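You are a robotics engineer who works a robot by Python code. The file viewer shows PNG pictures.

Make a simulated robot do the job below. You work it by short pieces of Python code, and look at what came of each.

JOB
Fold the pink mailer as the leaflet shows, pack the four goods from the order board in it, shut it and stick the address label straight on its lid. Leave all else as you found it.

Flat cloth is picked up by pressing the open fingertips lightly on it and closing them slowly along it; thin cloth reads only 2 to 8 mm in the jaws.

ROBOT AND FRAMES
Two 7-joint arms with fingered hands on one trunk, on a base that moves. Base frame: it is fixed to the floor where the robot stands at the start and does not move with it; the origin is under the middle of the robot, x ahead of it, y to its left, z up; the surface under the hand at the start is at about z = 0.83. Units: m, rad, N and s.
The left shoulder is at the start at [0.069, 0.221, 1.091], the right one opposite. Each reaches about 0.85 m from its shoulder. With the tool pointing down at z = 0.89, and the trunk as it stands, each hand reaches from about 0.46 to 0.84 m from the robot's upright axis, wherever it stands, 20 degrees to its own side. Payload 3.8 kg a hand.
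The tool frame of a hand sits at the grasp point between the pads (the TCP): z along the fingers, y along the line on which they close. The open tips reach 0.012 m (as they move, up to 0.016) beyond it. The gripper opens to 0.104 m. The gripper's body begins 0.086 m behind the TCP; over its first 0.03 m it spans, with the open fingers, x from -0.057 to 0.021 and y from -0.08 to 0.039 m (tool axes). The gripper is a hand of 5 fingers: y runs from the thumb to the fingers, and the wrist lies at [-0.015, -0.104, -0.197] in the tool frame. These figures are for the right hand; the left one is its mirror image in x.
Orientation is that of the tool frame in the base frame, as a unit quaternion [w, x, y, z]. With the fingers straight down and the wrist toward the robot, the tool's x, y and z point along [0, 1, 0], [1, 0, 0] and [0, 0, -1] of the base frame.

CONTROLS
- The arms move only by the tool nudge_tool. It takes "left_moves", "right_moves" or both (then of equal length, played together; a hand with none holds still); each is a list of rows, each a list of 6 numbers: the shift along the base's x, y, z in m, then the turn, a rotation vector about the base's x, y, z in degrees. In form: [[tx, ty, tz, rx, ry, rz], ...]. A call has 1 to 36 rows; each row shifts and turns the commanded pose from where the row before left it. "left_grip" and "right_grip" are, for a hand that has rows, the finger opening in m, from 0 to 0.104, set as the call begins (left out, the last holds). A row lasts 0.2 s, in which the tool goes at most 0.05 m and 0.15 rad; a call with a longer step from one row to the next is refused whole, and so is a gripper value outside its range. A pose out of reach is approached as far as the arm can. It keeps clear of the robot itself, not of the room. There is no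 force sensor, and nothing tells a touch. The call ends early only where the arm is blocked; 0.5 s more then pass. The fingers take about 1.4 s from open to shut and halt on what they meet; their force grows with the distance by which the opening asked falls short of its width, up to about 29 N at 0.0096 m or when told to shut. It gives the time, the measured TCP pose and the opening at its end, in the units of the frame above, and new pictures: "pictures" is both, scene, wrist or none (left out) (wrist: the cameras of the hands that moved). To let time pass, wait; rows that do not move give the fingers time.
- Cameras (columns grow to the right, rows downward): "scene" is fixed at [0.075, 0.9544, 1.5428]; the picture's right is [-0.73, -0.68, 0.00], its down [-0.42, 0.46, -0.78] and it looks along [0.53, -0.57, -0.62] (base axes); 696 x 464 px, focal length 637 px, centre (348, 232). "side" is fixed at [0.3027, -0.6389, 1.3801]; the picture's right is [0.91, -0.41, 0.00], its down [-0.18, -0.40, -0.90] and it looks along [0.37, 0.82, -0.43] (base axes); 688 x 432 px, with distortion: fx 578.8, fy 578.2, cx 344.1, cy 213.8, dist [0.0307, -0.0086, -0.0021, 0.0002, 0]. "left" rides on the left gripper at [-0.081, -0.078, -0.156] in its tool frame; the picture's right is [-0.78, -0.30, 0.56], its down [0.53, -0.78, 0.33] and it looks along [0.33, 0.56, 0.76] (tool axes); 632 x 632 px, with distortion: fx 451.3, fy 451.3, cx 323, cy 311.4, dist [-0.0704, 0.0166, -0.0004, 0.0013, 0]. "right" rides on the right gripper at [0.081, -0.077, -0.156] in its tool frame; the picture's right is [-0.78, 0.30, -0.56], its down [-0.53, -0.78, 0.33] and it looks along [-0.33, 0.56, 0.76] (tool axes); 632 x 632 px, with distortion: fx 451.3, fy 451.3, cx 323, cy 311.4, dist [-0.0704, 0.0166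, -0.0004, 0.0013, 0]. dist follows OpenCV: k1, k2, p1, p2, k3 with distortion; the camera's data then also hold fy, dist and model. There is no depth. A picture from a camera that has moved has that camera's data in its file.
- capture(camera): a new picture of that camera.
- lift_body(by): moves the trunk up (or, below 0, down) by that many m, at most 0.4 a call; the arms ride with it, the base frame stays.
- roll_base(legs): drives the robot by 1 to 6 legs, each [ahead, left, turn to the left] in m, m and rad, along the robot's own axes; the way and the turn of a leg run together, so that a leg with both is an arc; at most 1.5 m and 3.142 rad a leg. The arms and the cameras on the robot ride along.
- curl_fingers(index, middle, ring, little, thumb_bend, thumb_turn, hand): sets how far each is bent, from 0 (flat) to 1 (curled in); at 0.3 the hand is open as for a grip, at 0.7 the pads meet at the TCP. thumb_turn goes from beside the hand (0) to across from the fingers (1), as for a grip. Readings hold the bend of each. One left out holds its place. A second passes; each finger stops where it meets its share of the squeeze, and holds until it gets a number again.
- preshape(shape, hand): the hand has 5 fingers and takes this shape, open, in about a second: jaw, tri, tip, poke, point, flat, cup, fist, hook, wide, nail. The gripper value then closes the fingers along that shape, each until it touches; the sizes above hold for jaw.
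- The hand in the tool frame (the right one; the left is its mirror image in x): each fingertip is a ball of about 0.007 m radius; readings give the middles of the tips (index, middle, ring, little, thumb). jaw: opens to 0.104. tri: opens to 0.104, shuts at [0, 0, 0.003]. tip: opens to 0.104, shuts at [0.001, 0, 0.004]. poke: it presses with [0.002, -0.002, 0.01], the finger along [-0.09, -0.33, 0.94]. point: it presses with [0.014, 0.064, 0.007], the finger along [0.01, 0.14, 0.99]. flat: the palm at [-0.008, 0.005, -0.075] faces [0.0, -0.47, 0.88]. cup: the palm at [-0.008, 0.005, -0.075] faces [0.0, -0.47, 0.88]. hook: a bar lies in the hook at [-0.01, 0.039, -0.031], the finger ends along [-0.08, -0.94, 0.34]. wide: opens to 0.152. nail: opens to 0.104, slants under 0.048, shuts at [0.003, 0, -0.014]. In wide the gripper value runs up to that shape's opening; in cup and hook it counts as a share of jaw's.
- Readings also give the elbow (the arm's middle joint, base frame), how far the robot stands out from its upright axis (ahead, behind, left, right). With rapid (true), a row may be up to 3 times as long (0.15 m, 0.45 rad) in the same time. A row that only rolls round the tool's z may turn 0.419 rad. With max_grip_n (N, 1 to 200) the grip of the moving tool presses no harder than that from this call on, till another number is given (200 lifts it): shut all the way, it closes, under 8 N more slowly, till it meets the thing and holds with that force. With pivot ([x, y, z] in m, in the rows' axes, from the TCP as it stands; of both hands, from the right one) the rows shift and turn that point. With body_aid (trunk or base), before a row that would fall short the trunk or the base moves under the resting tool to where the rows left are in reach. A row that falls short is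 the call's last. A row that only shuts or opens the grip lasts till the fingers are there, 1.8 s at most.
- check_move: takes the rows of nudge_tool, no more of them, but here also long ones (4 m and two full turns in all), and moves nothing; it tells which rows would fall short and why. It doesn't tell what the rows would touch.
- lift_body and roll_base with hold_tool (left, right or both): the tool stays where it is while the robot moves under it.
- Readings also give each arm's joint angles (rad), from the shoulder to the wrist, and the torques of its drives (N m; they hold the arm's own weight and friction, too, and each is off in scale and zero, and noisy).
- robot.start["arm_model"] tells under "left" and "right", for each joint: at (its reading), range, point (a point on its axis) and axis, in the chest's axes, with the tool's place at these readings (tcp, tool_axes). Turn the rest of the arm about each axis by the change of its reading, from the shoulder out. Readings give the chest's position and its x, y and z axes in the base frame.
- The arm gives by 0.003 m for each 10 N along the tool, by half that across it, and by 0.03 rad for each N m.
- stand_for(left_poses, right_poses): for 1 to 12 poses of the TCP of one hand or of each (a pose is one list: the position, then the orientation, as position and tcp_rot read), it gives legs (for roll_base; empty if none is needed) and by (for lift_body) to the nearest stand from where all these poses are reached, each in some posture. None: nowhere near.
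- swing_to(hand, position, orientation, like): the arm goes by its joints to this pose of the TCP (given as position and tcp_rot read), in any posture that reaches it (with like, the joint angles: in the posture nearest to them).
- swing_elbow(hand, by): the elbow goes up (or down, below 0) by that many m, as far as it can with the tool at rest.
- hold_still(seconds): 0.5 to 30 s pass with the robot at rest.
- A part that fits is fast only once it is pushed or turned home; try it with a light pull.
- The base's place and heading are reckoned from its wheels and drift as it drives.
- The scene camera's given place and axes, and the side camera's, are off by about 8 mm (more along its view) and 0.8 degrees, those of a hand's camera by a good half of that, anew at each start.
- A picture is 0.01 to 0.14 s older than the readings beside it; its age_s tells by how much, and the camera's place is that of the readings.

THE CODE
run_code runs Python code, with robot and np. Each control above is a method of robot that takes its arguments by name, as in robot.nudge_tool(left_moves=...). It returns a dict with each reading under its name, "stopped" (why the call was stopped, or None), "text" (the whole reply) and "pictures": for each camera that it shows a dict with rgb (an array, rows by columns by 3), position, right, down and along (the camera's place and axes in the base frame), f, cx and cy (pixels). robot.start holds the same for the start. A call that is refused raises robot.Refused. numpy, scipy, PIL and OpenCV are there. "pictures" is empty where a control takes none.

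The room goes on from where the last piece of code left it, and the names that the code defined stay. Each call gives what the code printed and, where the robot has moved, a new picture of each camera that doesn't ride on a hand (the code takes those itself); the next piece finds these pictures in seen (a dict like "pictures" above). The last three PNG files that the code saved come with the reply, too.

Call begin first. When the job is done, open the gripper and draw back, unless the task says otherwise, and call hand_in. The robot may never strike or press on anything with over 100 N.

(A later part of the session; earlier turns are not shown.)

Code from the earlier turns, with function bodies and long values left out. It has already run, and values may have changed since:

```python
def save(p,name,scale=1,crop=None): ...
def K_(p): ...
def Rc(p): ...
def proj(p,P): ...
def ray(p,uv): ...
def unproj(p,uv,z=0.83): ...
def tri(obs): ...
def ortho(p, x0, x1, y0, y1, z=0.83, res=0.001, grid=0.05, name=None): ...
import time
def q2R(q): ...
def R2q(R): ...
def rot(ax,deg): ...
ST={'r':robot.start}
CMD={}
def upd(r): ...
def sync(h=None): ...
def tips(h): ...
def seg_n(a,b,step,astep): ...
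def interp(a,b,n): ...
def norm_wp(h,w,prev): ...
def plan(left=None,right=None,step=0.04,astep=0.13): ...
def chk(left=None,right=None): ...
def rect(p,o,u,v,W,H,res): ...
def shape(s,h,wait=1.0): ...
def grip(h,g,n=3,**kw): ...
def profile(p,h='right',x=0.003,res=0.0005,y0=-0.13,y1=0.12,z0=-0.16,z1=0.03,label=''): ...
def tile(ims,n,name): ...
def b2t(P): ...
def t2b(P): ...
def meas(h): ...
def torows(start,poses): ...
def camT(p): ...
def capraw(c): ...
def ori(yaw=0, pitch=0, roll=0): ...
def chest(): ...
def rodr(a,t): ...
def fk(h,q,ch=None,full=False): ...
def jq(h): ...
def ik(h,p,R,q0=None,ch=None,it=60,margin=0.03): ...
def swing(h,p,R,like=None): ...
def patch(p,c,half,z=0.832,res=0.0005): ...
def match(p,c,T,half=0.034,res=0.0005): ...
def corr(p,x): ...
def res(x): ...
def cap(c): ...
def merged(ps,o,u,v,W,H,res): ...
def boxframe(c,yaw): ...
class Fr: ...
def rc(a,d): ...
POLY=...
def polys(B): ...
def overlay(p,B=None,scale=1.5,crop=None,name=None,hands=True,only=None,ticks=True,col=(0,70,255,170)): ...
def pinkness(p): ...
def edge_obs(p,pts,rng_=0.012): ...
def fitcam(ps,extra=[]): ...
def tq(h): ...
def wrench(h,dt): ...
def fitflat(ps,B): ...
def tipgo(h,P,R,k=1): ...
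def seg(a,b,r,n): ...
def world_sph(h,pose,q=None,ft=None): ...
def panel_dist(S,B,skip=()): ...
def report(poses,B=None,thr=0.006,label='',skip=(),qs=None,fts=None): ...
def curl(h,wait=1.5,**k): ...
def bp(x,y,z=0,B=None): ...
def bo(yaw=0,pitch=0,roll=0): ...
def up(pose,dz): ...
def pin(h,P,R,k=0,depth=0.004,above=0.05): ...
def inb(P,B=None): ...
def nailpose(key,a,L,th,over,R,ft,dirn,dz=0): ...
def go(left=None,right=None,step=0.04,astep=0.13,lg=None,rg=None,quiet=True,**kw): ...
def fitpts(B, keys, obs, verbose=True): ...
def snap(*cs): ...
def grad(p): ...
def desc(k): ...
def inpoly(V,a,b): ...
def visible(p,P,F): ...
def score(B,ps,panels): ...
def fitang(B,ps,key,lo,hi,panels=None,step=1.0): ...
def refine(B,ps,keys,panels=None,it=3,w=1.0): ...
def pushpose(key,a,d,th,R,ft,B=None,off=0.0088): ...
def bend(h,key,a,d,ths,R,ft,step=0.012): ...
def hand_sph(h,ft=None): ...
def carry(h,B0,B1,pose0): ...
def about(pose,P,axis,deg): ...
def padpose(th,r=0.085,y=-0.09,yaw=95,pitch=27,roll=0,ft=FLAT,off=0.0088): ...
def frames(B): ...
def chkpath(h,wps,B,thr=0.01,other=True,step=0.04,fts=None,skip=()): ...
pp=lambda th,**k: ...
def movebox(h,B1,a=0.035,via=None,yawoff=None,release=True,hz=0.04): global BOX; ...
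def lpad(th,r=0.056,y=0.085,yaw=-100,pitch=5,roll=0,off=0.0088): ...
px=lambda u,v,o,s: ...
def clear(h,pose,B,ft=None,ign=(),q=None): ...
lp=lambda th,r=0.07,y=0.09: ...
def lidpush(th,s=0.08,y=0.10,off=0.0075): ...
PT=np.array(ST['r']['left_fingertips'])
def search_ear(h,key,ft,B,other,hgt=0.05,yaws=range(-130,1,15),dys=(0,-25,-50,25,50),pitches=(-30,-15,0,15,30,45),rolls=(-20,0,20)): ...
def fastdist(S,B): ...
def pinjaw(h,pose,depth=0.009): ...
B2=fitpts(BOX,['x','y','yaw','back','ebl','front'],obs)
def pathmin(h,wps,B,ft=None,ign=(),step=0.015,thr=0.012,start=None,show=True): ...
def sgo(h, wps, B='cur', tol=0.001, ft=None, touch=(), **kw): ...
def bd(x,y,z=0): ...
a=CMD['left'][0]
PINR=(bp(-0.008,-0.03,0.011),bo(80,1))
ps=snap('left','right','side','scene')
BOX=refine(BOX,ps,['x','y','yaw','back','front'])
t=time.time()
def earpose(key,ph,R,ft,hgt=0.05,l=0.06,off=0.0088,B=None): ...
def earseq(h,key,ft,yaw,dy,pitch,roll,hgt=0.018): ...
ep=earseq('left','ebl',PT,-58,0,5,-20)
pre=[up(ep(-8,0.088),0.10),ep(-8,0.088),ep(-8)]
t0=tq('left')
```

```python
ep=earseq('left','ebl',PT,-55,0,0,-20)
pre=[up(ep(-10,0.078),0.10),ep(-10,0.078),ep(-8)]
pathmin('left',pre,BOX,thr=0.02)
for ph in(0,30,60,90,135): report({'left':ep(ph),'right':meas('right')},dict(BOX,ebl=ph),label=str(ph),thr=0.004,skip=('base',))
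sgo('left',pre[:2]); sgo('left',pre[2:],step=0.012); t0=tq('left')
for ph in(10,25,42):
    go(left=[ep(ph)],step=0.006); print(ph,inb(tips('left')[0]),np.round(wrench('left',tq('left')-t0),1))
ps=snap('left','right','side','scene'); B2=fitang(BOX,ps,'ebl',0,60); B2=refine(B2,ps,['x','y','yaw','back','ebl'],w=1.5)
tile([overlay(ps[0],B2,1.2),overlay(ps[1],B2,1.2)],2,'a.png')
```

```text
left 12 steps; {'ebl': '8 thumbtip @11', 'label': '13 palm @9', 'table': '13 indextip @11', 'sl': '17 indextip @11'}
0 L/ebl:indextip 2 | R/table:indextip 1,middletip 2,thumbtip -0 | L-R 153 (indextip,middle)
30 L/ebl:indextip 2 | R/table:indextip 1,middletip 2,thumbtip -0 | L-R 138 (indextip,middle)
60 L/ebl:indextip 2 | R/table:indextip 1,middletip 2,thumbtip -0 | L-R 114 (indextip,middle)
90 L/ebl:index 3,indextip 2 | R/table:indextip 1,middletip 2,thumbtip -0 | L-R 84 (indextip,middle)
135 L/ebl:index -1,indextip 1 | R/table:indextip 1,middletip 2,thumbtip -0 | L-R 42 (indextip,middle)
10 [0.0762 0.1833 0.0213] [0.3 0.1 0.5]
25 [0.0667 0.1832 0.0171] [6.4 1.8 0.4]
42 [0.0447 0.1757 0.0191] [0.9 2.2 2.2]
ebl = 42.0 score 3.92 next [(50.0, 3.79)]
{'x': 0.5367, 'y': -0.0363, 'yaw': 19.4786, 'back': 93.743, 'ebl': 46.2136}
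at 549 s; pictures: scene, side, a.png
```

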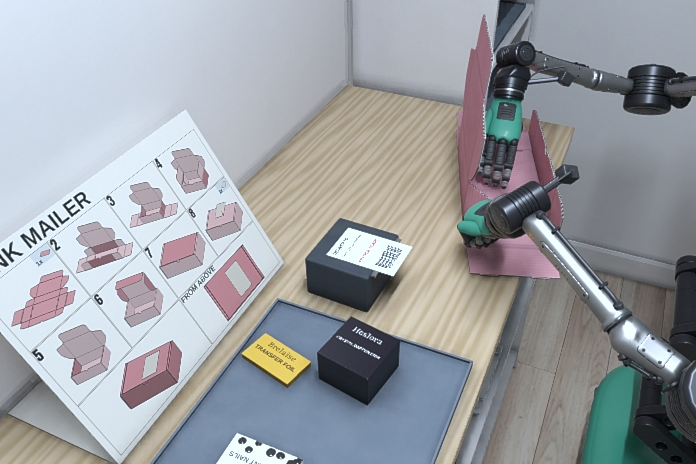

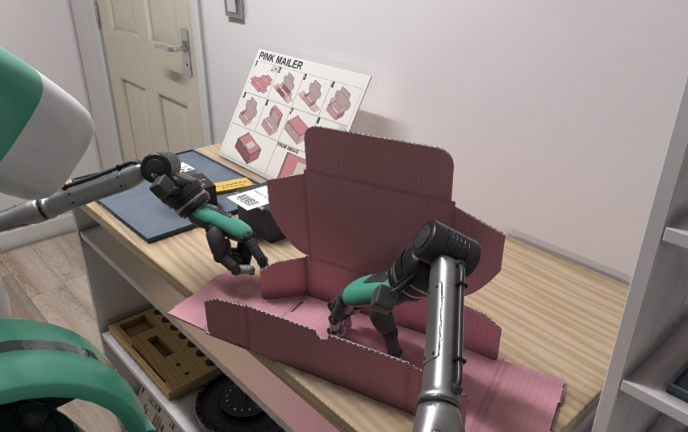

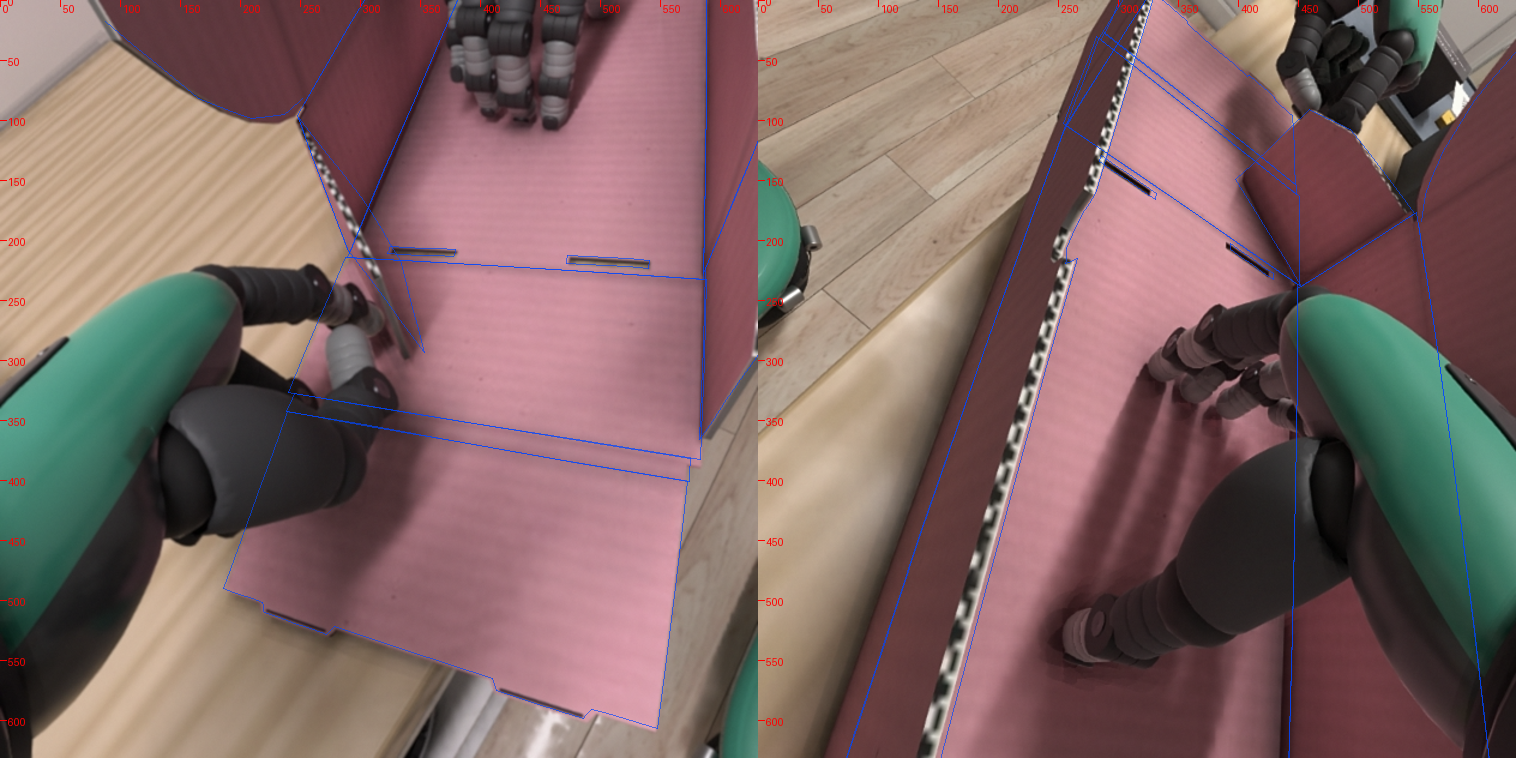

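```python
BOX.update({k:B2[k] for k in('x','y','yaw')}); BOX['back']=92
for ph in(60,80,100,120,135):
    go(left=[ep(ph-9),ep(ph)],step=0.007); print(ph,inb(tips('left')[0]),np.round(wrench('left',tq('left')-t0),1))
ps=snap('left','right','side','scene'); B2=fitang(BOX,ps,'ebl',100,145); B2=refine(B2,ps,['x','y','yaw','back','ebl'],w=1.5)
go(left=[ep(p_) for p_ in(120,105,90,75,62)],step=0.012)
ps2=snap('left','right','side','scene'); BOX=fitang(B2,ps2,'ebl',65,120); BOX=refine(BOX,ps2,['x','y','yaw','back','ebl'],w=1.5)
tile([overlay(ps[0],B2,1.2),overlay(ps2[0],BOX,1.2)],2,'a.png')
```

```text
60 [0.0297 0.1621 0.0195] [-1.1  4.1  3.8]
80 [0.0195 0.1435 0.0179] [0.6 2.2 2.4]
100 [0.0153 0.1219 0.0179] [-1.7  3.6  1.3]
120 [0.0199 0.1004 0.0163] [-5.5  8.7  3. ]
135 [0.0278 0.0871 0.0186] [-4.   8.7  2. ]
ebl = 135.0 score 2.91 next [(122.0, 1.61)]
{'x': 0.5367, 'y': -0.0363, 'yaw': 19.4786, 'back': 92.0, 'ebl': 135.0}
ebl = 91.0 score 4.23 next [(116.0, 2.07)]
{'x': 0.5367, 'y': -0.0363, 'yaw': 19.4786, 'back': 92.0, 'ebl': 90.1818}
at 558 s; pictures: scene, side, a.png
```

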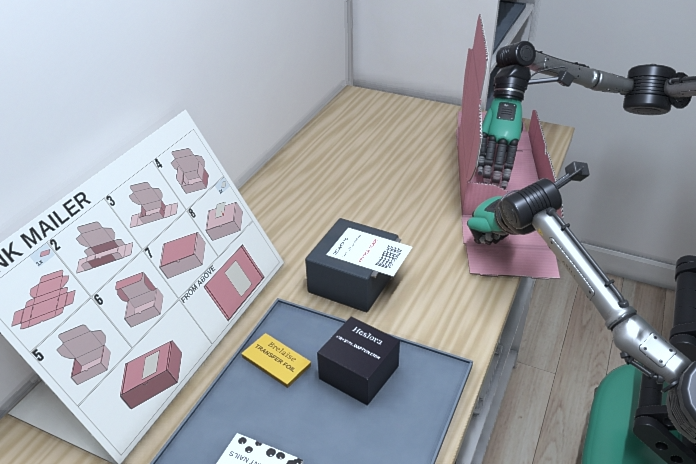

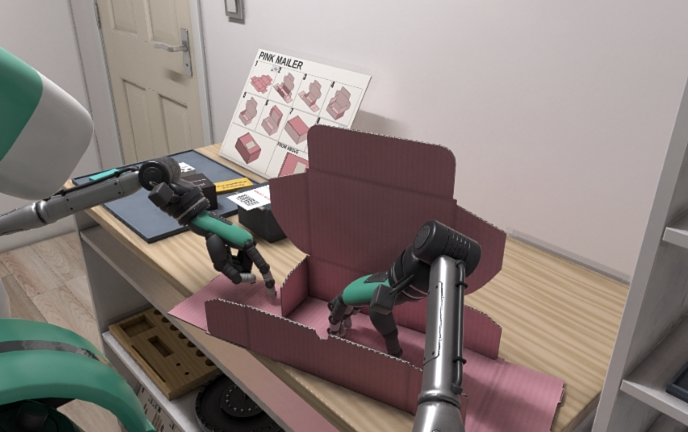

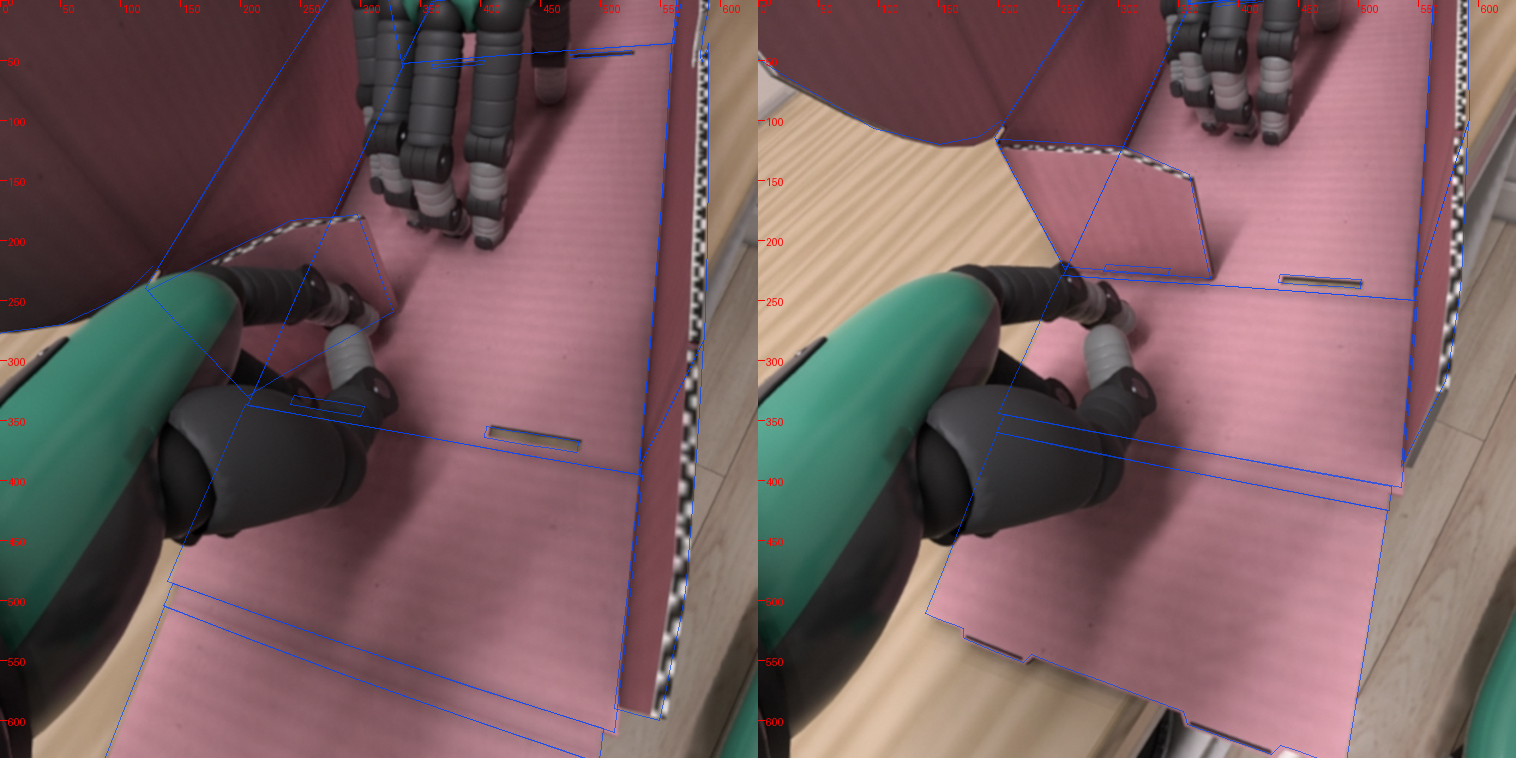

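```python
a=CMD['left'][0]; sgo('left',[a+bd(0,0.04,0.02),a+bd(-0.02,0.06,0.11)])
ep=earseq('left','efl',PT,-80,0,22,18)
pre=[up(ep(-14,0.07),0.11),ep(-14,0.07),ep(-8)]
pathmin('left',pre,BOX,thr=0.02); print(chk(left=pre+[ep(45),ep(90),ep(135)]))
for ph in(0,30,60,90,135): report({'left':ep(ph),'right':meas('right')},dict(BOX,efl=ph),label=str(ph),thr=0.006,skip=('base',))
```

```text
left 17 steps; {'IK': '-51  @8', 'efl': '10 indextip @16', 'sl': '17 indextip @16'}
left hand would fall short: row 2, 3, 4, 5 (row 2: joint 4 at its end (1 is at the shoulder); short by 0.033 m and 0.332 rad; another posture of the arm reaches the last pose; with body_aid the robot looks for a place from which the rows are in reach)
left fingertips at the last pose, as now bent (base frame): [[0.515, 0.033, 0.857], [0.46, 0.102, 0.89], [0.466, 0.115, 0.898], [0.471, 0.123, 0.906], [0.481, 0.055, 0.868]]
0 left IK 0.024 | L/efl:index 4,indextip 2 | R/table:indextip 0,middletip 0,ringtip 5,thumb 6,thumbtip -1 | L-R 160 (indextip,index)
30 L/efl:index 4,indextip 2 | R/table:indextip 0,middletip 0,ringtip 5,thumb 6,thumbtip -1 | L-R 145 (indextip,index)
60 L/efl:index 4,indextip 2 | R/table:indextip 0,middletip 0,ringtip 5,thumb 6,thumbtip -1 | L-R 120 (indextip,index)
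90 L/efl:index 4,indextip 2 | R/table:indextip 0,middletip 0,ringtip 5,thumb 6,thumbtip -1 | L-R 89 (indextip,middle)
135 L/efl:index 2,indextip 2 | R/table:indextip 0,middletip 0,ringtip 5,thumb 6,thumbtip -1 | L-R 49 (indextip,index)
at 560 s; pictures: scene, side
```

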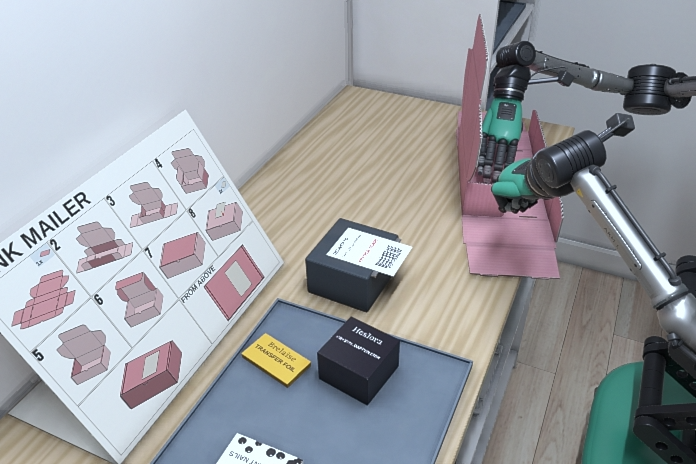

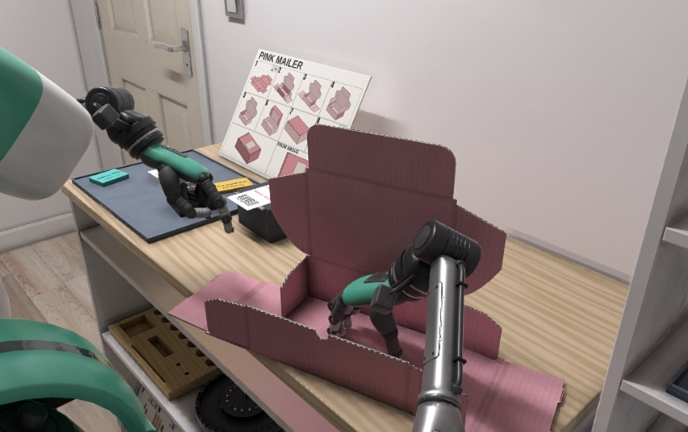

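```python
go(right=[up(PINR,0.012)],step=0.01)
r=upd(robot.lift_body(by=0.10,hold_tool='both')); print(r['stopped'],chest()[0]); print(meas('right')[0]-CMD['right'][0],meas('left')[0]-CMD['left'][0]); sync()
ps=snap('left','right','side','scene'); BOX=refine(BOX,ps,['x','y','yaw','back','front','ebl'],w=1)
ep=earseq('left','efl',PT,-82,0,20,18)
pre=[up(ep(-12,0.07),0.085),ep(-12,0.07),ep(-8)]
pathmin('left',pre,BOX,thr=0.02); print(chk(left=pre+[ep(45),ep(90),ep(135)]))
```

```text
None [0.0014 0.0006 1.1833]
[-0.003   0.0016  0.0002] [ 0.0003 -0.0014 -0.0004]
{'x': 0.5347, 'y': -0.0363, 'yaw': 19.4786, 'back': 91.7955, 'front': 87.3416, 'ebl': 90.7273}
left 15 steps; {'efl': '10 indextip @14', 'sl': '17 indextip @14'}
every row is in reach
left fingertips at the last pose, as now bent (base frame): [[0.512, 0.033, 0.857], [0.461, 0.102, 0.893], [0.467, 0.115, 0.901], [0.473, 0.123, 0.909], [0.479, 0.055, 0.87]]
at 564 s; pictures: scene, side
```

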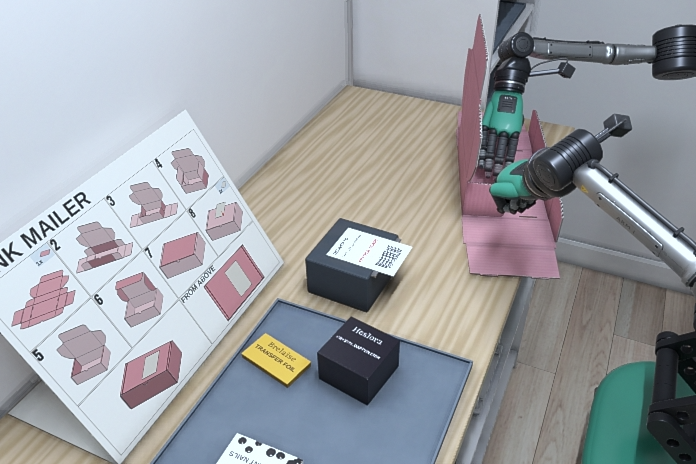

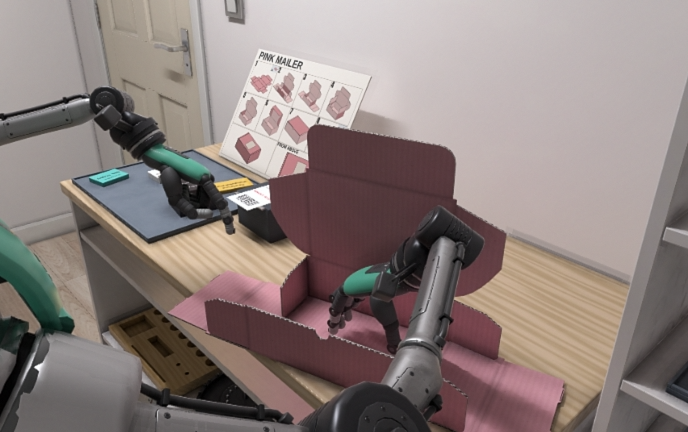

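```python
PINR=(bp(-0.004,-0.03,0.011),bo(80,1)); go(right=[up(PINR,0.008)]); go(right=[up(PINR,-0.017)],step=0.004)
sgo('left',pre[:2]); sgo('left',pre[2:],step=0.012); t0=tq('left')
for ph in(10,25,42):
    go(left=[ep(ph)],step=0.006); print(ph,inb(tips('left')[0]),np.round(wrench('left',tq('left')-t0),1))
ps=snap('left','right','side','scene'); B2=fitang(BOX,ps,'efl',0,60); B2=refine(B2,ps,['x','y','yaw','front','efl'],w=1.5)
if B2['efl']>30:
    for ph in(60,80,100,120,136):
        go(left=[ep(ph-9),ep(ph)],step=0.007); print(ph,inb(tips('left')[0]),np.round(wrench('left',tq('left')-t0),1))
    ps=snap('left','right','side','scene'); B2=fitang(B2,ps,'efl',100,145); B2=refine(B2,ps,['x','y','yaw','front','efl'],w=1.5)
    go(left=[ep(p_) for p_ in(120,105,90,75,62)],step=0.012)
    ps2=snap('left','right','side','scene'); BOX=fitang(B2,ps2,'efl',65,120); BOX=refine(BOX,ps2,['x','y','yaw','front','efl','ebl','back'],w=1.5)
else: ps2=ps
tile([overlay(ps[0],B2,1.2),overlay(ps2[1],BOX,1.2)],2,'a.png')
```

```text
right at [ 0.5434 -0.0642  0.8432] err mm [ 2.4  1.7 14. ] rot err [ 0.2 -0.9  0. ] gap 0.0898
10 [-0.0797  0.1836  0.0185] [ 0.2 -1.9 -1.1]
25 [-0.0652  0.1823  0.0217] [-0.5 -2.2 -1.2]
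42 [-0.0472  0.1745  0.0192] [ 1.9 -5.9 -4.4]
efl = 41.0 score 3.18 next [(1.0, 2.23)]
{'x': 0.5362, 'y': -0.0363, 'yaw': 20.0786, 'front': 88.4666, 'efl': 41.0}
60 [-0.0349  0.1625  0.0233] [-6.   1.8  0.6]
80 [-0.0239  0.1447  0.0217] [-7.5  3.9  0.7]
100 [-0.0203  0.1229  0.024 ] [-5.5  3.7  0. ]
120 [-0.0225  0.1057  0.0213] [-8.7  8.   2. ]
136 [-0.031   0.0869  0.0216] [-6.3  7.2  0.2]
efl = 138.0 score 3.03 next [(128.0, 1.73)]
{'x': 0.5362, 'y': -0.0372, 'yaw': 19.4786, 'front': 84.8666, 'efl': 136.875}
efl = 90.0 score 3.65 next [(99.0, 3.13)]
{'x': 0.534, 'y': -0.0372, 'yaw': 19.4786, 'front': 85.9916, 'efl': 90.9818, 'ebl': 92.3636, 'back': 91.7955}
at 584 s; pictures: scene, side, a.png
```

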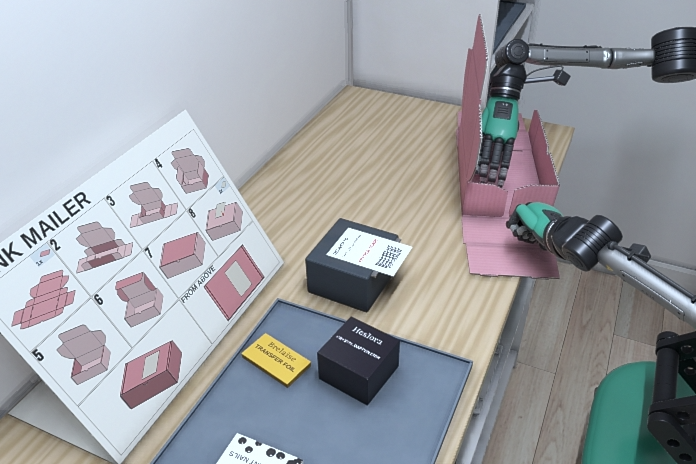

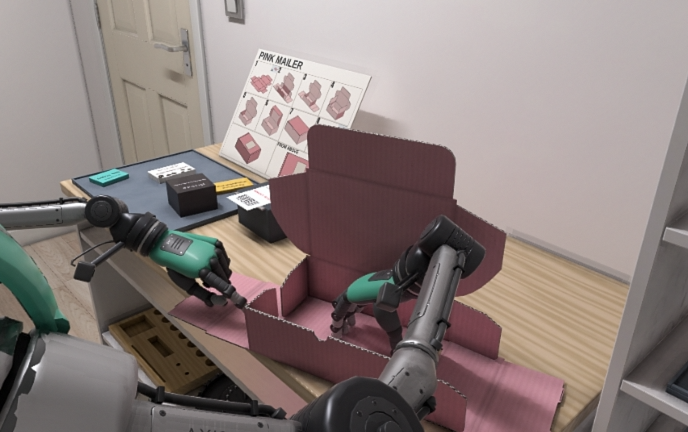

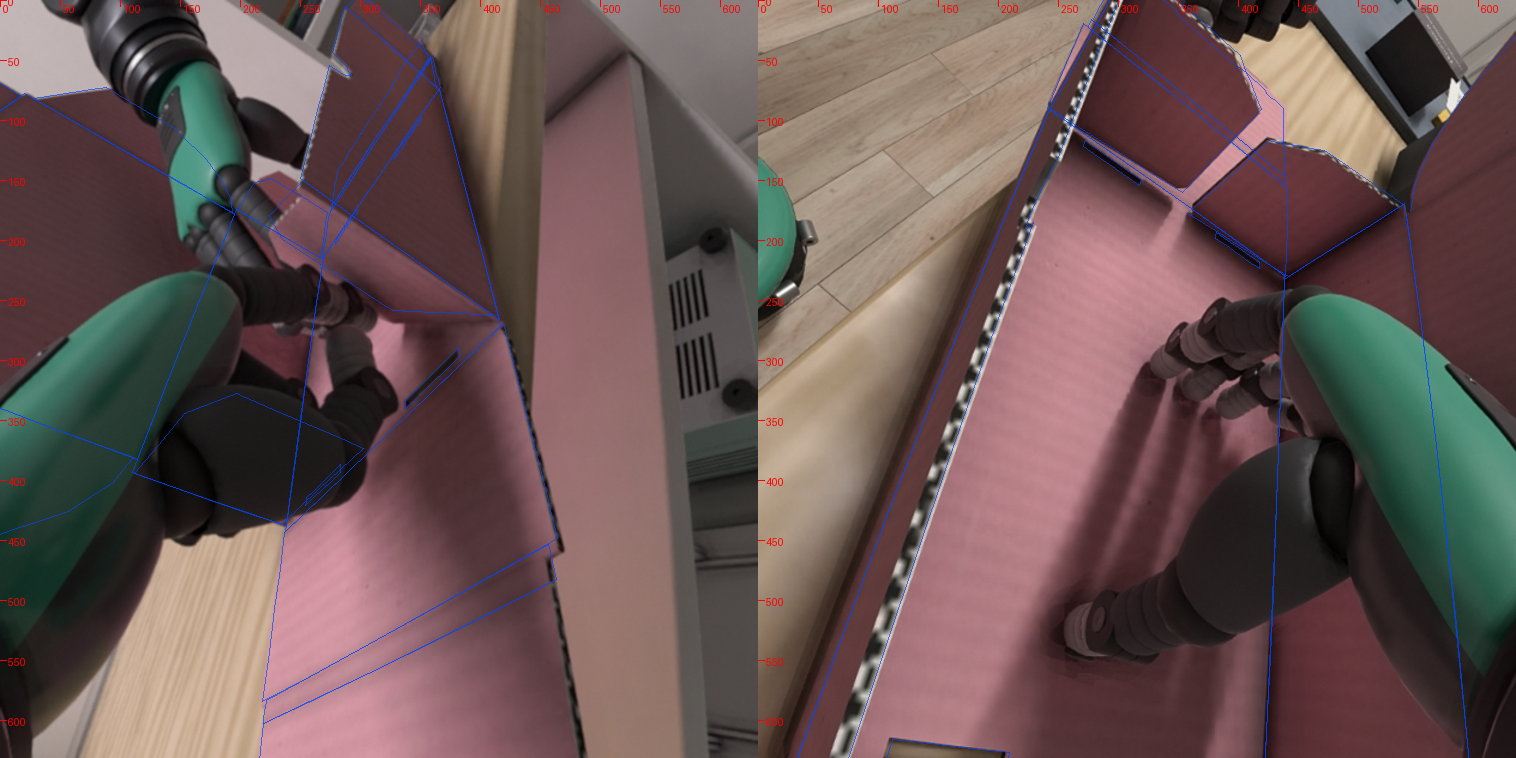

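```python
a=CMD['left'][0]; sgo('left',[a+bd(0,0.04,0.02),a+bd(0.02,0.06,0.13)])
go(right=[up(PINR,0.01)],step=0.01); sgo('right',[up(PINR,0.11),([0.47,-0.27,1.05],ori(50,5))],touch=('base','table'))
shape('jaw','left',0.5); grip('left',0.05,6); shape('point','right',1.0); PTR=np.array(ST['r']['right_fingertips'])
f=frames(BOX)['front']; G=(f.P(0.035,0.04,-0.001),bo(-5,0)); pathmin('left',[up(G,0.085),G],BOX,thr=0.02); print(chk(left=[up(G,0.085),G]))
```

```text
left 24 steps; {}
every row is in reach
left fingertips at the last pose, as now bent (base frame): [[0.532, -0.028, 0.873], [0.523, -0.013, 0.873], [0.514, 0.001, 0.877], [0.509, 0.014, 0.889], [0.474, -0.058, 0.874]]
at 596 s; pictures: scene, side
```

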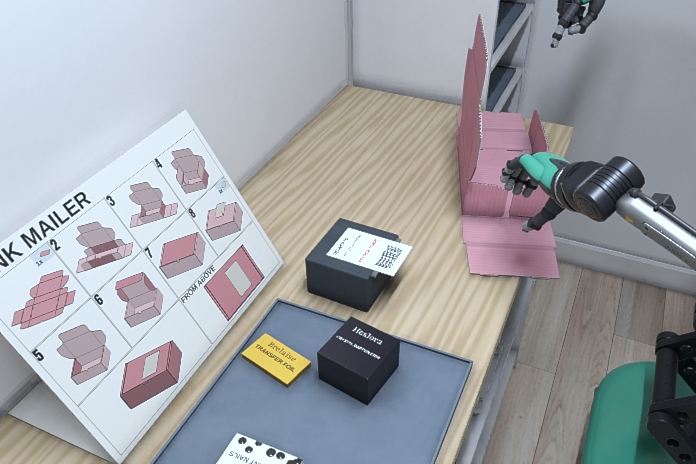

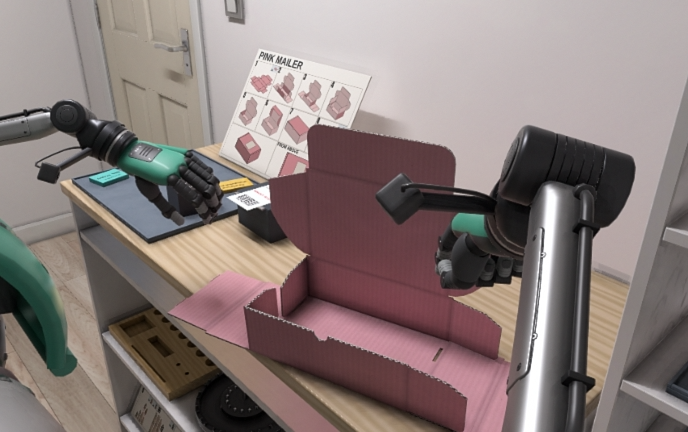

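```python
ps=movebox('left',dict(BOX,x=0.54,y=-0.012,yaw=-18),a=0.035,via=[dict(BOX,x=0.535,y=-0.02,yaw=0)])
grip('left',0.05,5,max_grip_n=200); go(left=[up(CMD['left'],0.09)],step=0.03); grip('left',0.09,4)
ps=snap('left','right','side','scene'); BOX=refine(BOX,ps,['x','y','yaw','back','front','ebl','efl','ebr','efr'],w=1)
PINL=(bp(-0.008,0.03,0.011),bo(-80,1))
sgo('left',[up(PINL,0.12),up(PINL,0.008)],touch=('base',)); t=tq('left'); go(left=[up(PINL,-0.017)],step=0.004); print(tips('left')[:,2]-0.007,np.round(wrench('left',tq('left')-t),1))
ps=snap('left','right','side','scene'); BOX=refine(BOX,ps,['x','y','yaw','back','front','ebr','efr'],w=1)
ep=earseq('right','ebr',PTR,-55,0,0,-20)
pre=[up(ep(-10,0.078),0.10),ep(-10,0.078),ep(-6)]
pathmin('right',pre,BOX,thr=0.02); print(chk(right=pre+[ep(45),ep(90),ep(135)]))
tile([overlay(ps[0],BOX,1.2),overlay(ps[1],BOX,1.2)],2,'a.png')
```

```text
{'x': 0.5405, 'y': 0.0063, 'yaw': -10.68, 'front': 70.9316}
{'x': 0.5442, 'y': 0.0064, 'yaw': -7.3527, 'front': 65.7498, 'back': 91.7955}
{'x': 0.5412, 'y': -0.0019, 'yaw': -10.1345, 'back': 92.9955, 'front': 65.0407, 'ebl': 93.4818, 'efl': 81.0, 'ebr': 8.6568, 'efr': 0.2864}
left at [0.5378 0.0296 0.8426] err mm [-0.8  0.6 13.4] rot err [-0.3 -0.1  0. ] gap 0.0917
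[0.8319 0.834  0.8366 0.8523 0.8307] [-2.1  1.3 17.4]
{'x': 0.5416, 'y': -0.0026, 'yaw': -10.1345, 'back': 92.9955, 'front': 63.8407, 'ebr': 8.4523, 'efr': 0.8318}
right 19 steps; {'wr': '13 indextip @6', 'shelf': '-13 palm @9', 'table': '14 indextip @18', 'sr': '16 indextip @18', 'ebr': '12 thumbtip @18'}
every row is in reach
right fingertips at the last pose, as now bent (base frame): [[0.629, -0.065, 0.851], [0.634, -0.146, 0.896], [0.647, -0.156, 0.896], [0.658, -0.161, 0.895], [0.619, -0.095, 0.877]]
at 617 s; pictures: scene, side, a.png
```

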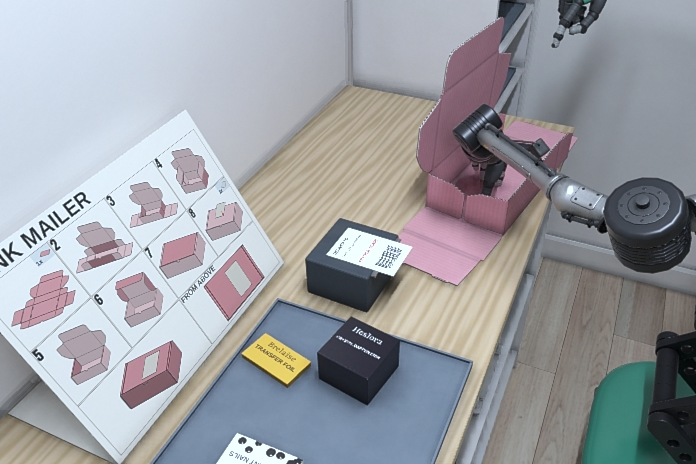

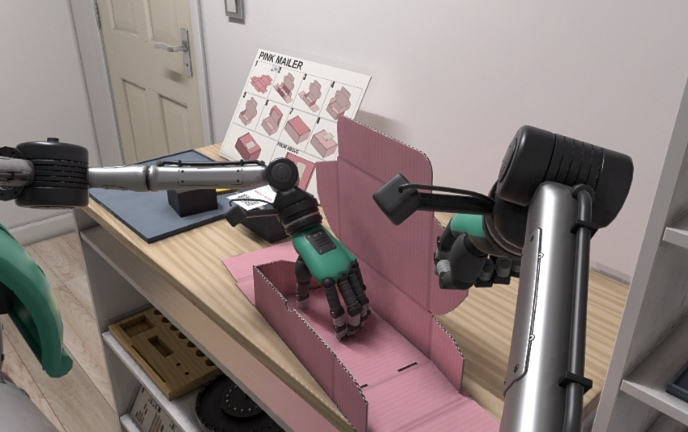

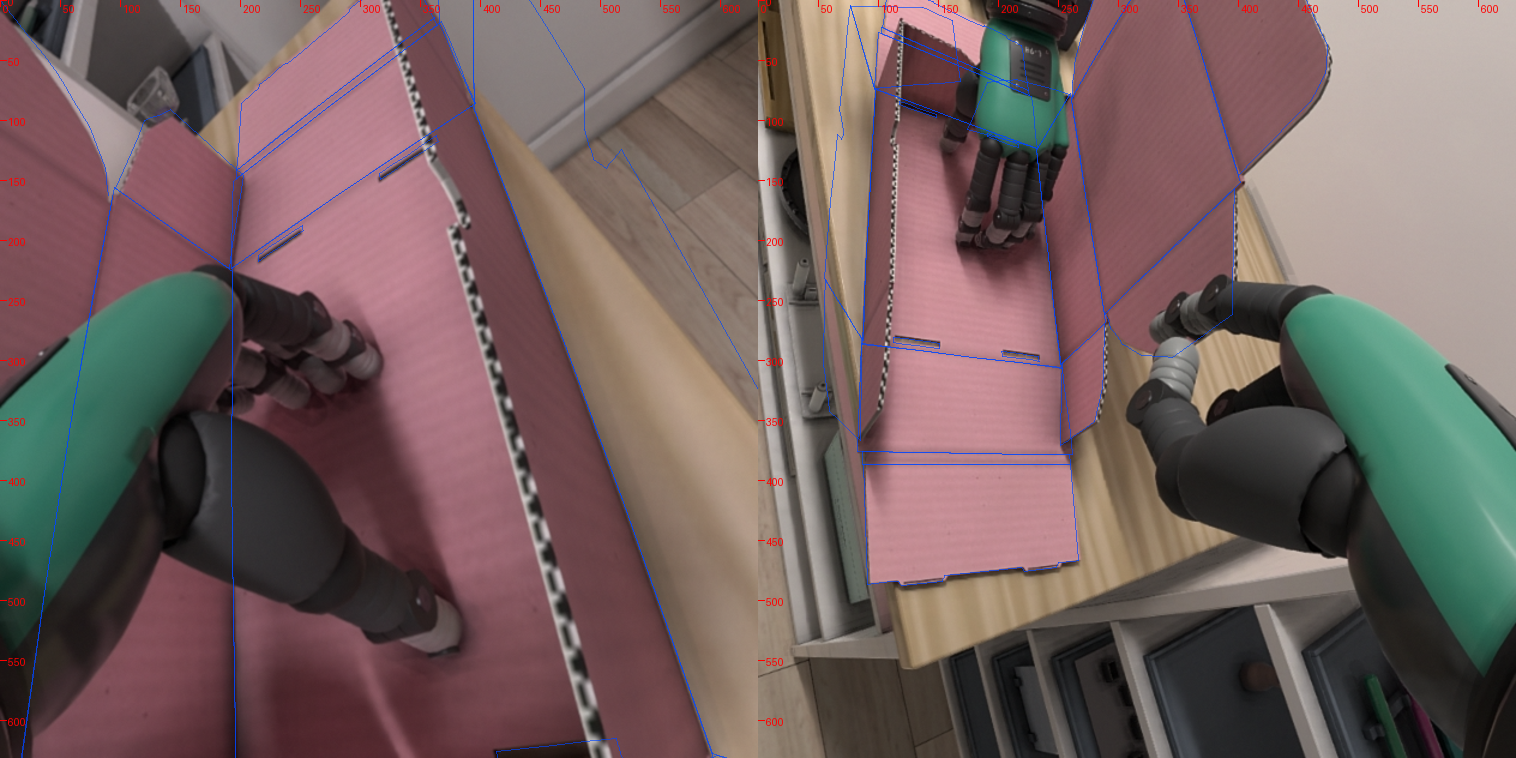

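```python
BOX=fitang(dict(BOX,efl=91),ps,'front',75,100,panels=['front','efr']); BOX=refine(BOX,ps,['front','efl','ebl'])
o=search_ear('right','ebr',PTR,BOX,meas('left'),hgt=0.018,yaws=range(-70,1,10),dys=(0,-20,20,40),pitches=(-20,-10,0,10,25),rolls=(-30,-20,-10,0,15)); [print('  ',x) for x in o[:14]]
```

```text
front = 92.0 score 13.93 next [(79.0, 8.93)]
{'front': 92.0, 'efl': 85.45, 'ebl': 85.8864}
   (0.0074, -30, 0, 0, -30, (-8, 'shelf', np.str_('palm')))
   (0.0069, -20, 0, 0, -30, (-8, 'ebr', np.str_('index')))
   (0.0066, -20, 0, -10, -30, (135, 'ebr', np.str_('index')))
   (0.0066, -20, 20, -10, -30, (25, 'ebr', np.str_('thumbtip')))
   (0.0064, -30, 0, 10, -30, (-8, 'ebr', np.str_('index')))
   (0.0063, -40, 20, 0, -20, (-8, 'shelf', np.str_('palm')))
   (0.0062, 0, 0, -10, -30, (-8, 'ebr', np.str_('index')))
   (0.0061, -20, -20, 0, -30, (135, 'ebr', np.str_('index')))
   (0.0061, -10, 0, -10, -30, (25, 'ebr', np.str_('thumbtip')))
   (0.0061, -10, 20, -10, -30, (25, 'ebr', np.str_('thumbtip')))
   (0.006, -30, -20, 10, -30, (-8, 'ebr', np.str_('index')))
   (0.0059, -30, 20, 0, -30, (-8, 'shelf', np.str_('palm')))
   (0.0059, 0, -20, -10, -30, (-8, 'ebr', np.str_('index')))
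   (0.0057, -40, 0, 0, -20, (135, 'ebr', np.str_('index')))
at 617 s; pictures: none, as the robot has not moved
```

```python
ep=earseq('right','ebr',PTR,-33,-20,0,-24)
for l_,ph in((0.078,-10),(0.072,-10),(0.068,-8)):
    pre=[(ep(ph,l_)[0]+bd(-0.04,-0.025,0.11),ep(ph)[1]),(ep(ph,l_)[0]+bd(-0.0,0,0.06),ep(ph)[1]),ep(ph,l_),ep(-4)]
    pathmin('right',pre,BOX,thr=0.02)
for ph in(0,30,60,90,135): report({'right':ep(ph),'left':meas('left')},dict(BOX,ebr=ph),label=str(ph),thr=0.004,skip=('base',))
print(chk(right=pre+[ep(45),ep(90),ep(135)]))
```

```text
right 18 steps; {'shelf': '6 palm @11', 'ebr': '2 thumbtip @17', 'table': '14 indextip @17', 'sr': '15 indextip @17'}
right 17 steps; {'shelf': '9 palm @11', 'ebr': '2 thumbtip @16', 'sr': '15 indextip @16', 'table': '14 indextip @16'}
right 17 steps; {'shelf': '13 palm @11', 'ebr': '2 thumbtip @16', 'sr': '15 indextip @16', 'table': '14 indextip @16'}
0 R/ebr:indextip 2 | L/table:indextip -1,middletip 1,ringtip 4,thumbtip -2 | L-R 156 (middle,indextip)
30 R/ebr:indextip 2 | L/table:indextip -1,middletip 1,ringtip 4,thumbtip -2 | L-R 142 (middle,indextip)
60 R/ebr:indextip 2 | L/table:indextip -1,middletip 1,ringtip 4,thumbtip -2 | L-R 118 (middle,indextip)
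90 R/ebr:index 3,indextip 2 | L/table:indextip -1,middletip 1,ringtip 4,thumbtip -2 | L-R 89 (middle,indextip)
135 R/ebr:index -3,indextip 2 | L/table:indextip -1,middletip 1,ringtip 4,thumbtip -2 | L-R 46 (middle,indextip)
every row is in reach
right fingertips at the last pose, as now bent (base frame): [[0.629, -0.064, 0.851], [0.634, -0.147, 0.893], [0.647, -0.158, 0.892], [0.657, -0.164, 0.89], [0.619, -0.096, 0.876]]
at 617 s; pictures: scene, side
```

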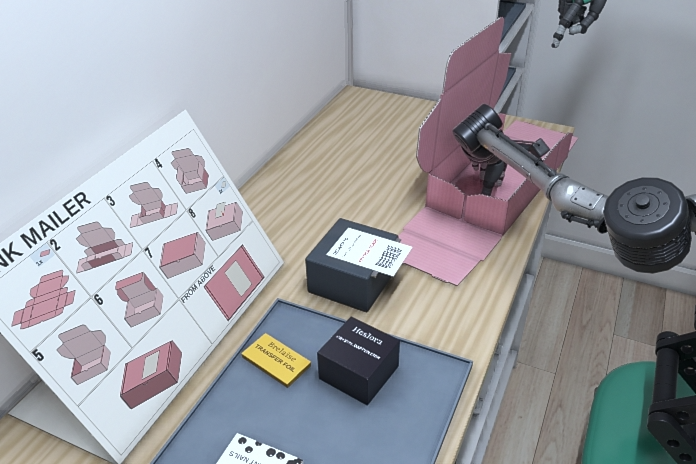

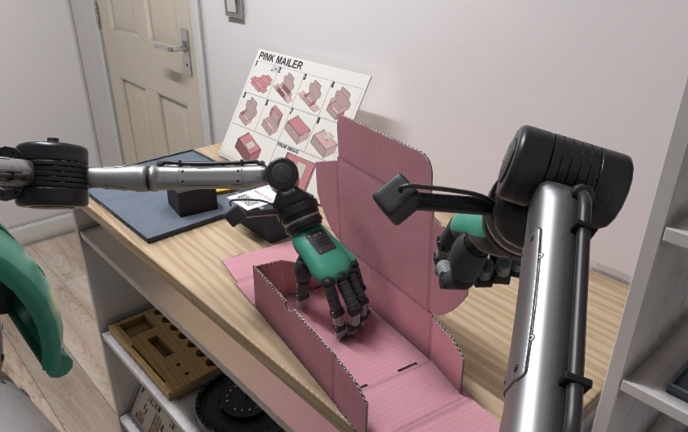

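```python
def doear(h,key,ep,wall,over=135):
    global BOX
    t0=tq(h)
    for ph in(10,25,42):
        go(**{h:[ep(ph)]},step=0.006); print(ph,inb(tips(h)[0]),np.round(wrench(h,tq(h)-t0),1))
    ps=snap('left','right','side','scene'); B2=fitang(BOX,ps,key,0,60); B2=refine(B2,ps,['x','y','yaw',wall,key],w=1.2); ps2=ps
    if B2[key]>30:
        for ph in(60,80,100,120,over):
            go(**{h:[ep(ph-9),ep(ph)]},step=0.007); print(ph,inb(tips(h)[0]),np.round(wrench(h,tq(h)-t0),1))
        ps=snap('left','right','side','scene'); B2=fitang(B2,ps,key,100,145)
        go(**{h:[ep(p_) for p_ in(120,105,90,75,62)]},step=0.012)
        ps2=snap('left','right','side','scene'); BOX=fitang(B2,ps2,key,65,120); BOX=refine(BOX,ps2,['x','y','yaw',wall,key],w=1.2)
    tile([overlay(ps2[0],BOX,1.2),overlay(ps2[1],BOX,1.2)],2,'a.png')
sgo('right',pre[:2]); sgo('right',[pre[2]],step=0.012)
doear('right','ebr',ep,'back')
```

```text
10 [ 0.0772 -0.1841  0.0196] [0.8 0.2 0.8]
25 [ 0.0599 -0.1811  0.0175] [ 0.6 -0.2  1.9]
42 [ 0.0453 -0.1743  0.0156] [2.5 0.4 0.8]
ebr = 39.0 score 2.80 next [(54.0, 1.23)]
{'x': 0.5423, 'y': -0.0018, 'yaw': -10.1345, 'back': 92.9955, 'ebr': 39.0}
60 [ 0.0299 -0.1623  0.0147] [ 0.1 -2.1  2.8]
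80 [ 0.0216 -0.1404  0.0148] [ 0.5 -1.1  1.2]
100 [ 0.016  -0.1219  0.0146] [-2.4 -3.2  2.8]
120 [ 0.0203 -0.0995  0.0147] [-1.4 -3.7  1.3]
135 [ 0.0286 -0.0867  0.0139] [-3.2 -6.1  1.9]
ebr = 133.0 score 2.00 next [(124.0, 1.21)]
ebr = 89.0 score 3.70 next [(73.0, 1.01)]
{'x': 0.5423, 'y': -0.0024, 'yaw': -10.1345, 'back': 92.9955, 'ebr': 89.6545}
at 633 s; pictures: scene, side, a.png
```

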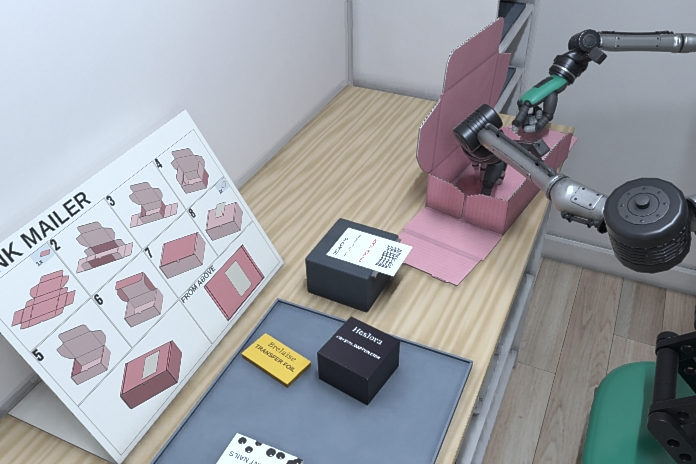

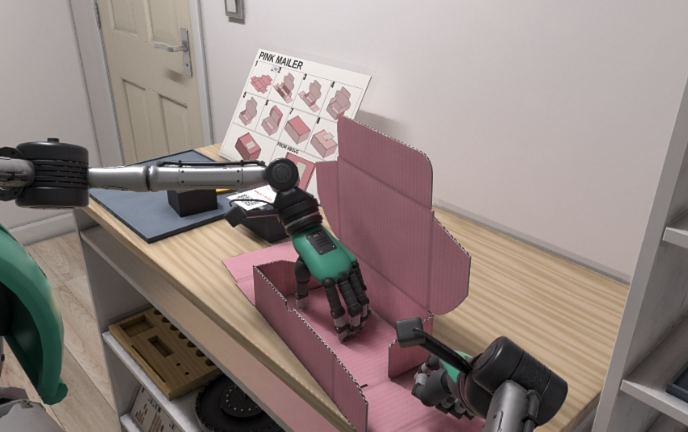

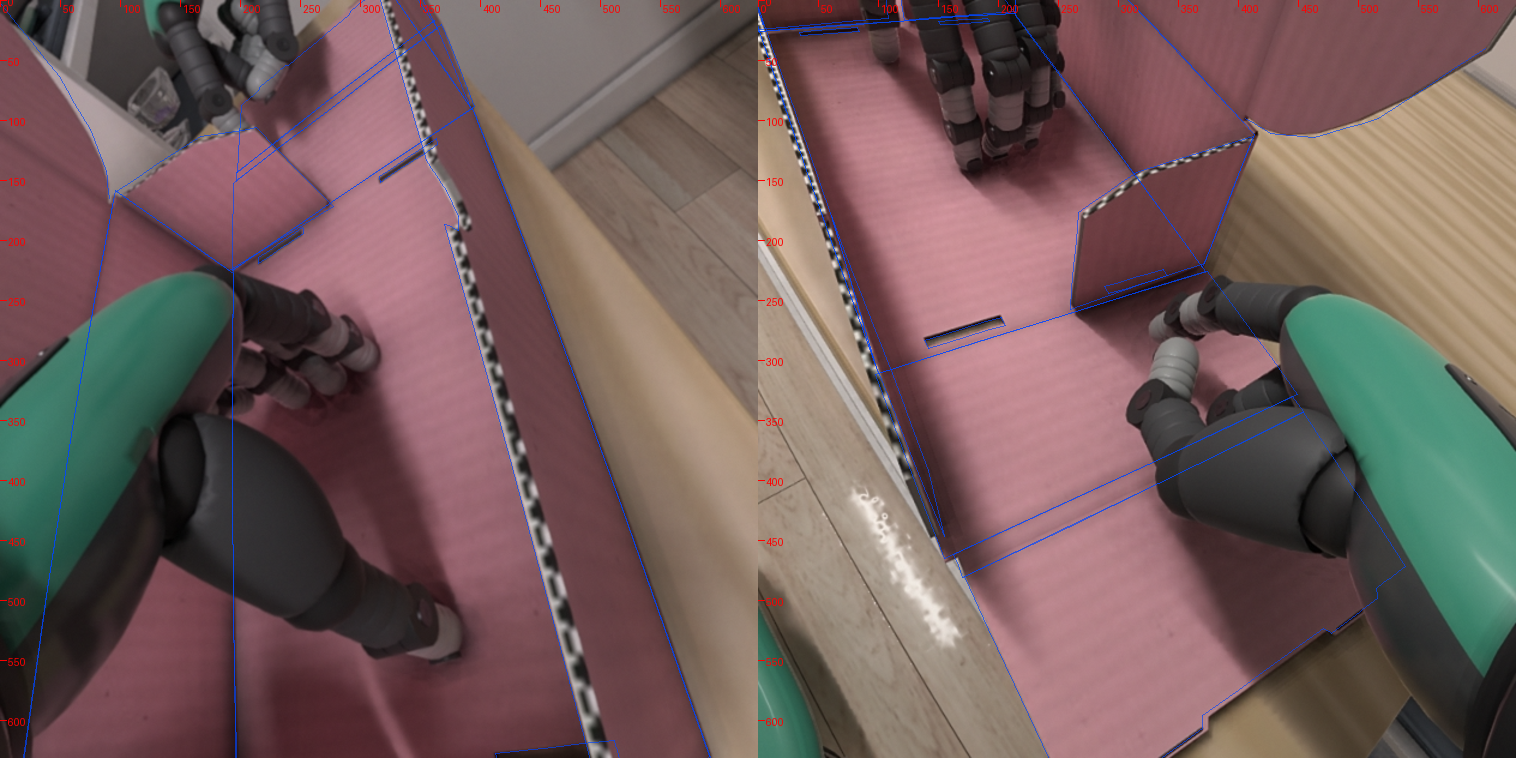

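```python
a=CMD['right'][0]; sgo('right',[a+bd(-0.005,-0.03,0.02),a+bd(-0.03,-0.05,0.11)])
ep=earseq('right','efr',PTR,-80,0,20,18,hgt=0.02)
pre=[up(ep(-12,0.07),0.095),ep(-12,0.07),ep(-8)]
pathmin('right',pre,BOX,thr=0.02); t=chk(right=pre+[ep(45),ep(90),ep(135)]); print(t)
for ph in(0,60,135): report({'right':ep(ph),'left':meas('left')},dict(BOX,efr=ph),label=str(ph),thr=0.004,skip=('base',))
assert t.startswith('every')
sgo('right',pre[:2]); sgo('right',[pre[2]],step=0.012)
doear('right','efr',ep,'front',over=137)
```

```text
right 17 steps; {'efr': '11 indextip @16', 'sr': '17 indextip @16'}
every row is in reach
right fingertips at the last pose, as now bent (base frame): [[0.572, -0.072, 0.852], [0.582, -0.158, 0.888], [0.595, -0.163, 0.897], [0.605, -0.165, 0.903], [0.562, -0.111, 0.865]]
0 R/efr:index 4,indextip 2 | L/table:indextip 1,middletip 2,thumbtip -1 | L-R 160 (index,indextip)
60 R/efr:index 3,indextip 0 | L/table:indextip 1,middletip 2,thumbtip -1 | L-R 121 (index,indextip)
135 R/efr:index -0,indextip 1 | L/table:indextip 1,middletip 2,thumbtip -1 | L-R 50 (index,indextip)
10 [-0.0758 -0.1819  0.0189] [-2.6 -0.8  0.2]
25 [-0.0602 -0.1817  0.0205] [-5.5 -2.4  1. ]
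42 [-0.0444 -0.173   0.0181] [-4.  -1.8 -0.8]
efr = 45.0 score 3.33 next [(39.0, 2.99)]
{'x': 0.5423, 'y': -0.0028, 'yaw': -10.1345, 'front': 89.3, 'efr': 46.5545}
60 [-0.0298 -0.1621  0.0185] [-5.5 -3.6 -0.5]
80 [-0.0188 -0.1416  0.0181] [-5.2 -4.5 -1.3]
100 [-0.0164 -0.1222  0.0163] [-7.6 -7.4  0. ]
120 [-0.0208 -0.1005  0.0172] [-9.8 -9.   1.4]
137 [-0.0296 -0.0854  0.0175] [-7.8 -8.6  0.3]
efr = 136.0 score 3.45 next [(127.0, 1.91)]
efr = 90.0 score 4.04 next [(83.0, 2.83)]
{'x': 0.5419, 'y': -0.0021, 'yaw': -10.1345, 'front': 86.6, 'efr': 94.14}
at 651 s; pictures: scene, side, a.png
```

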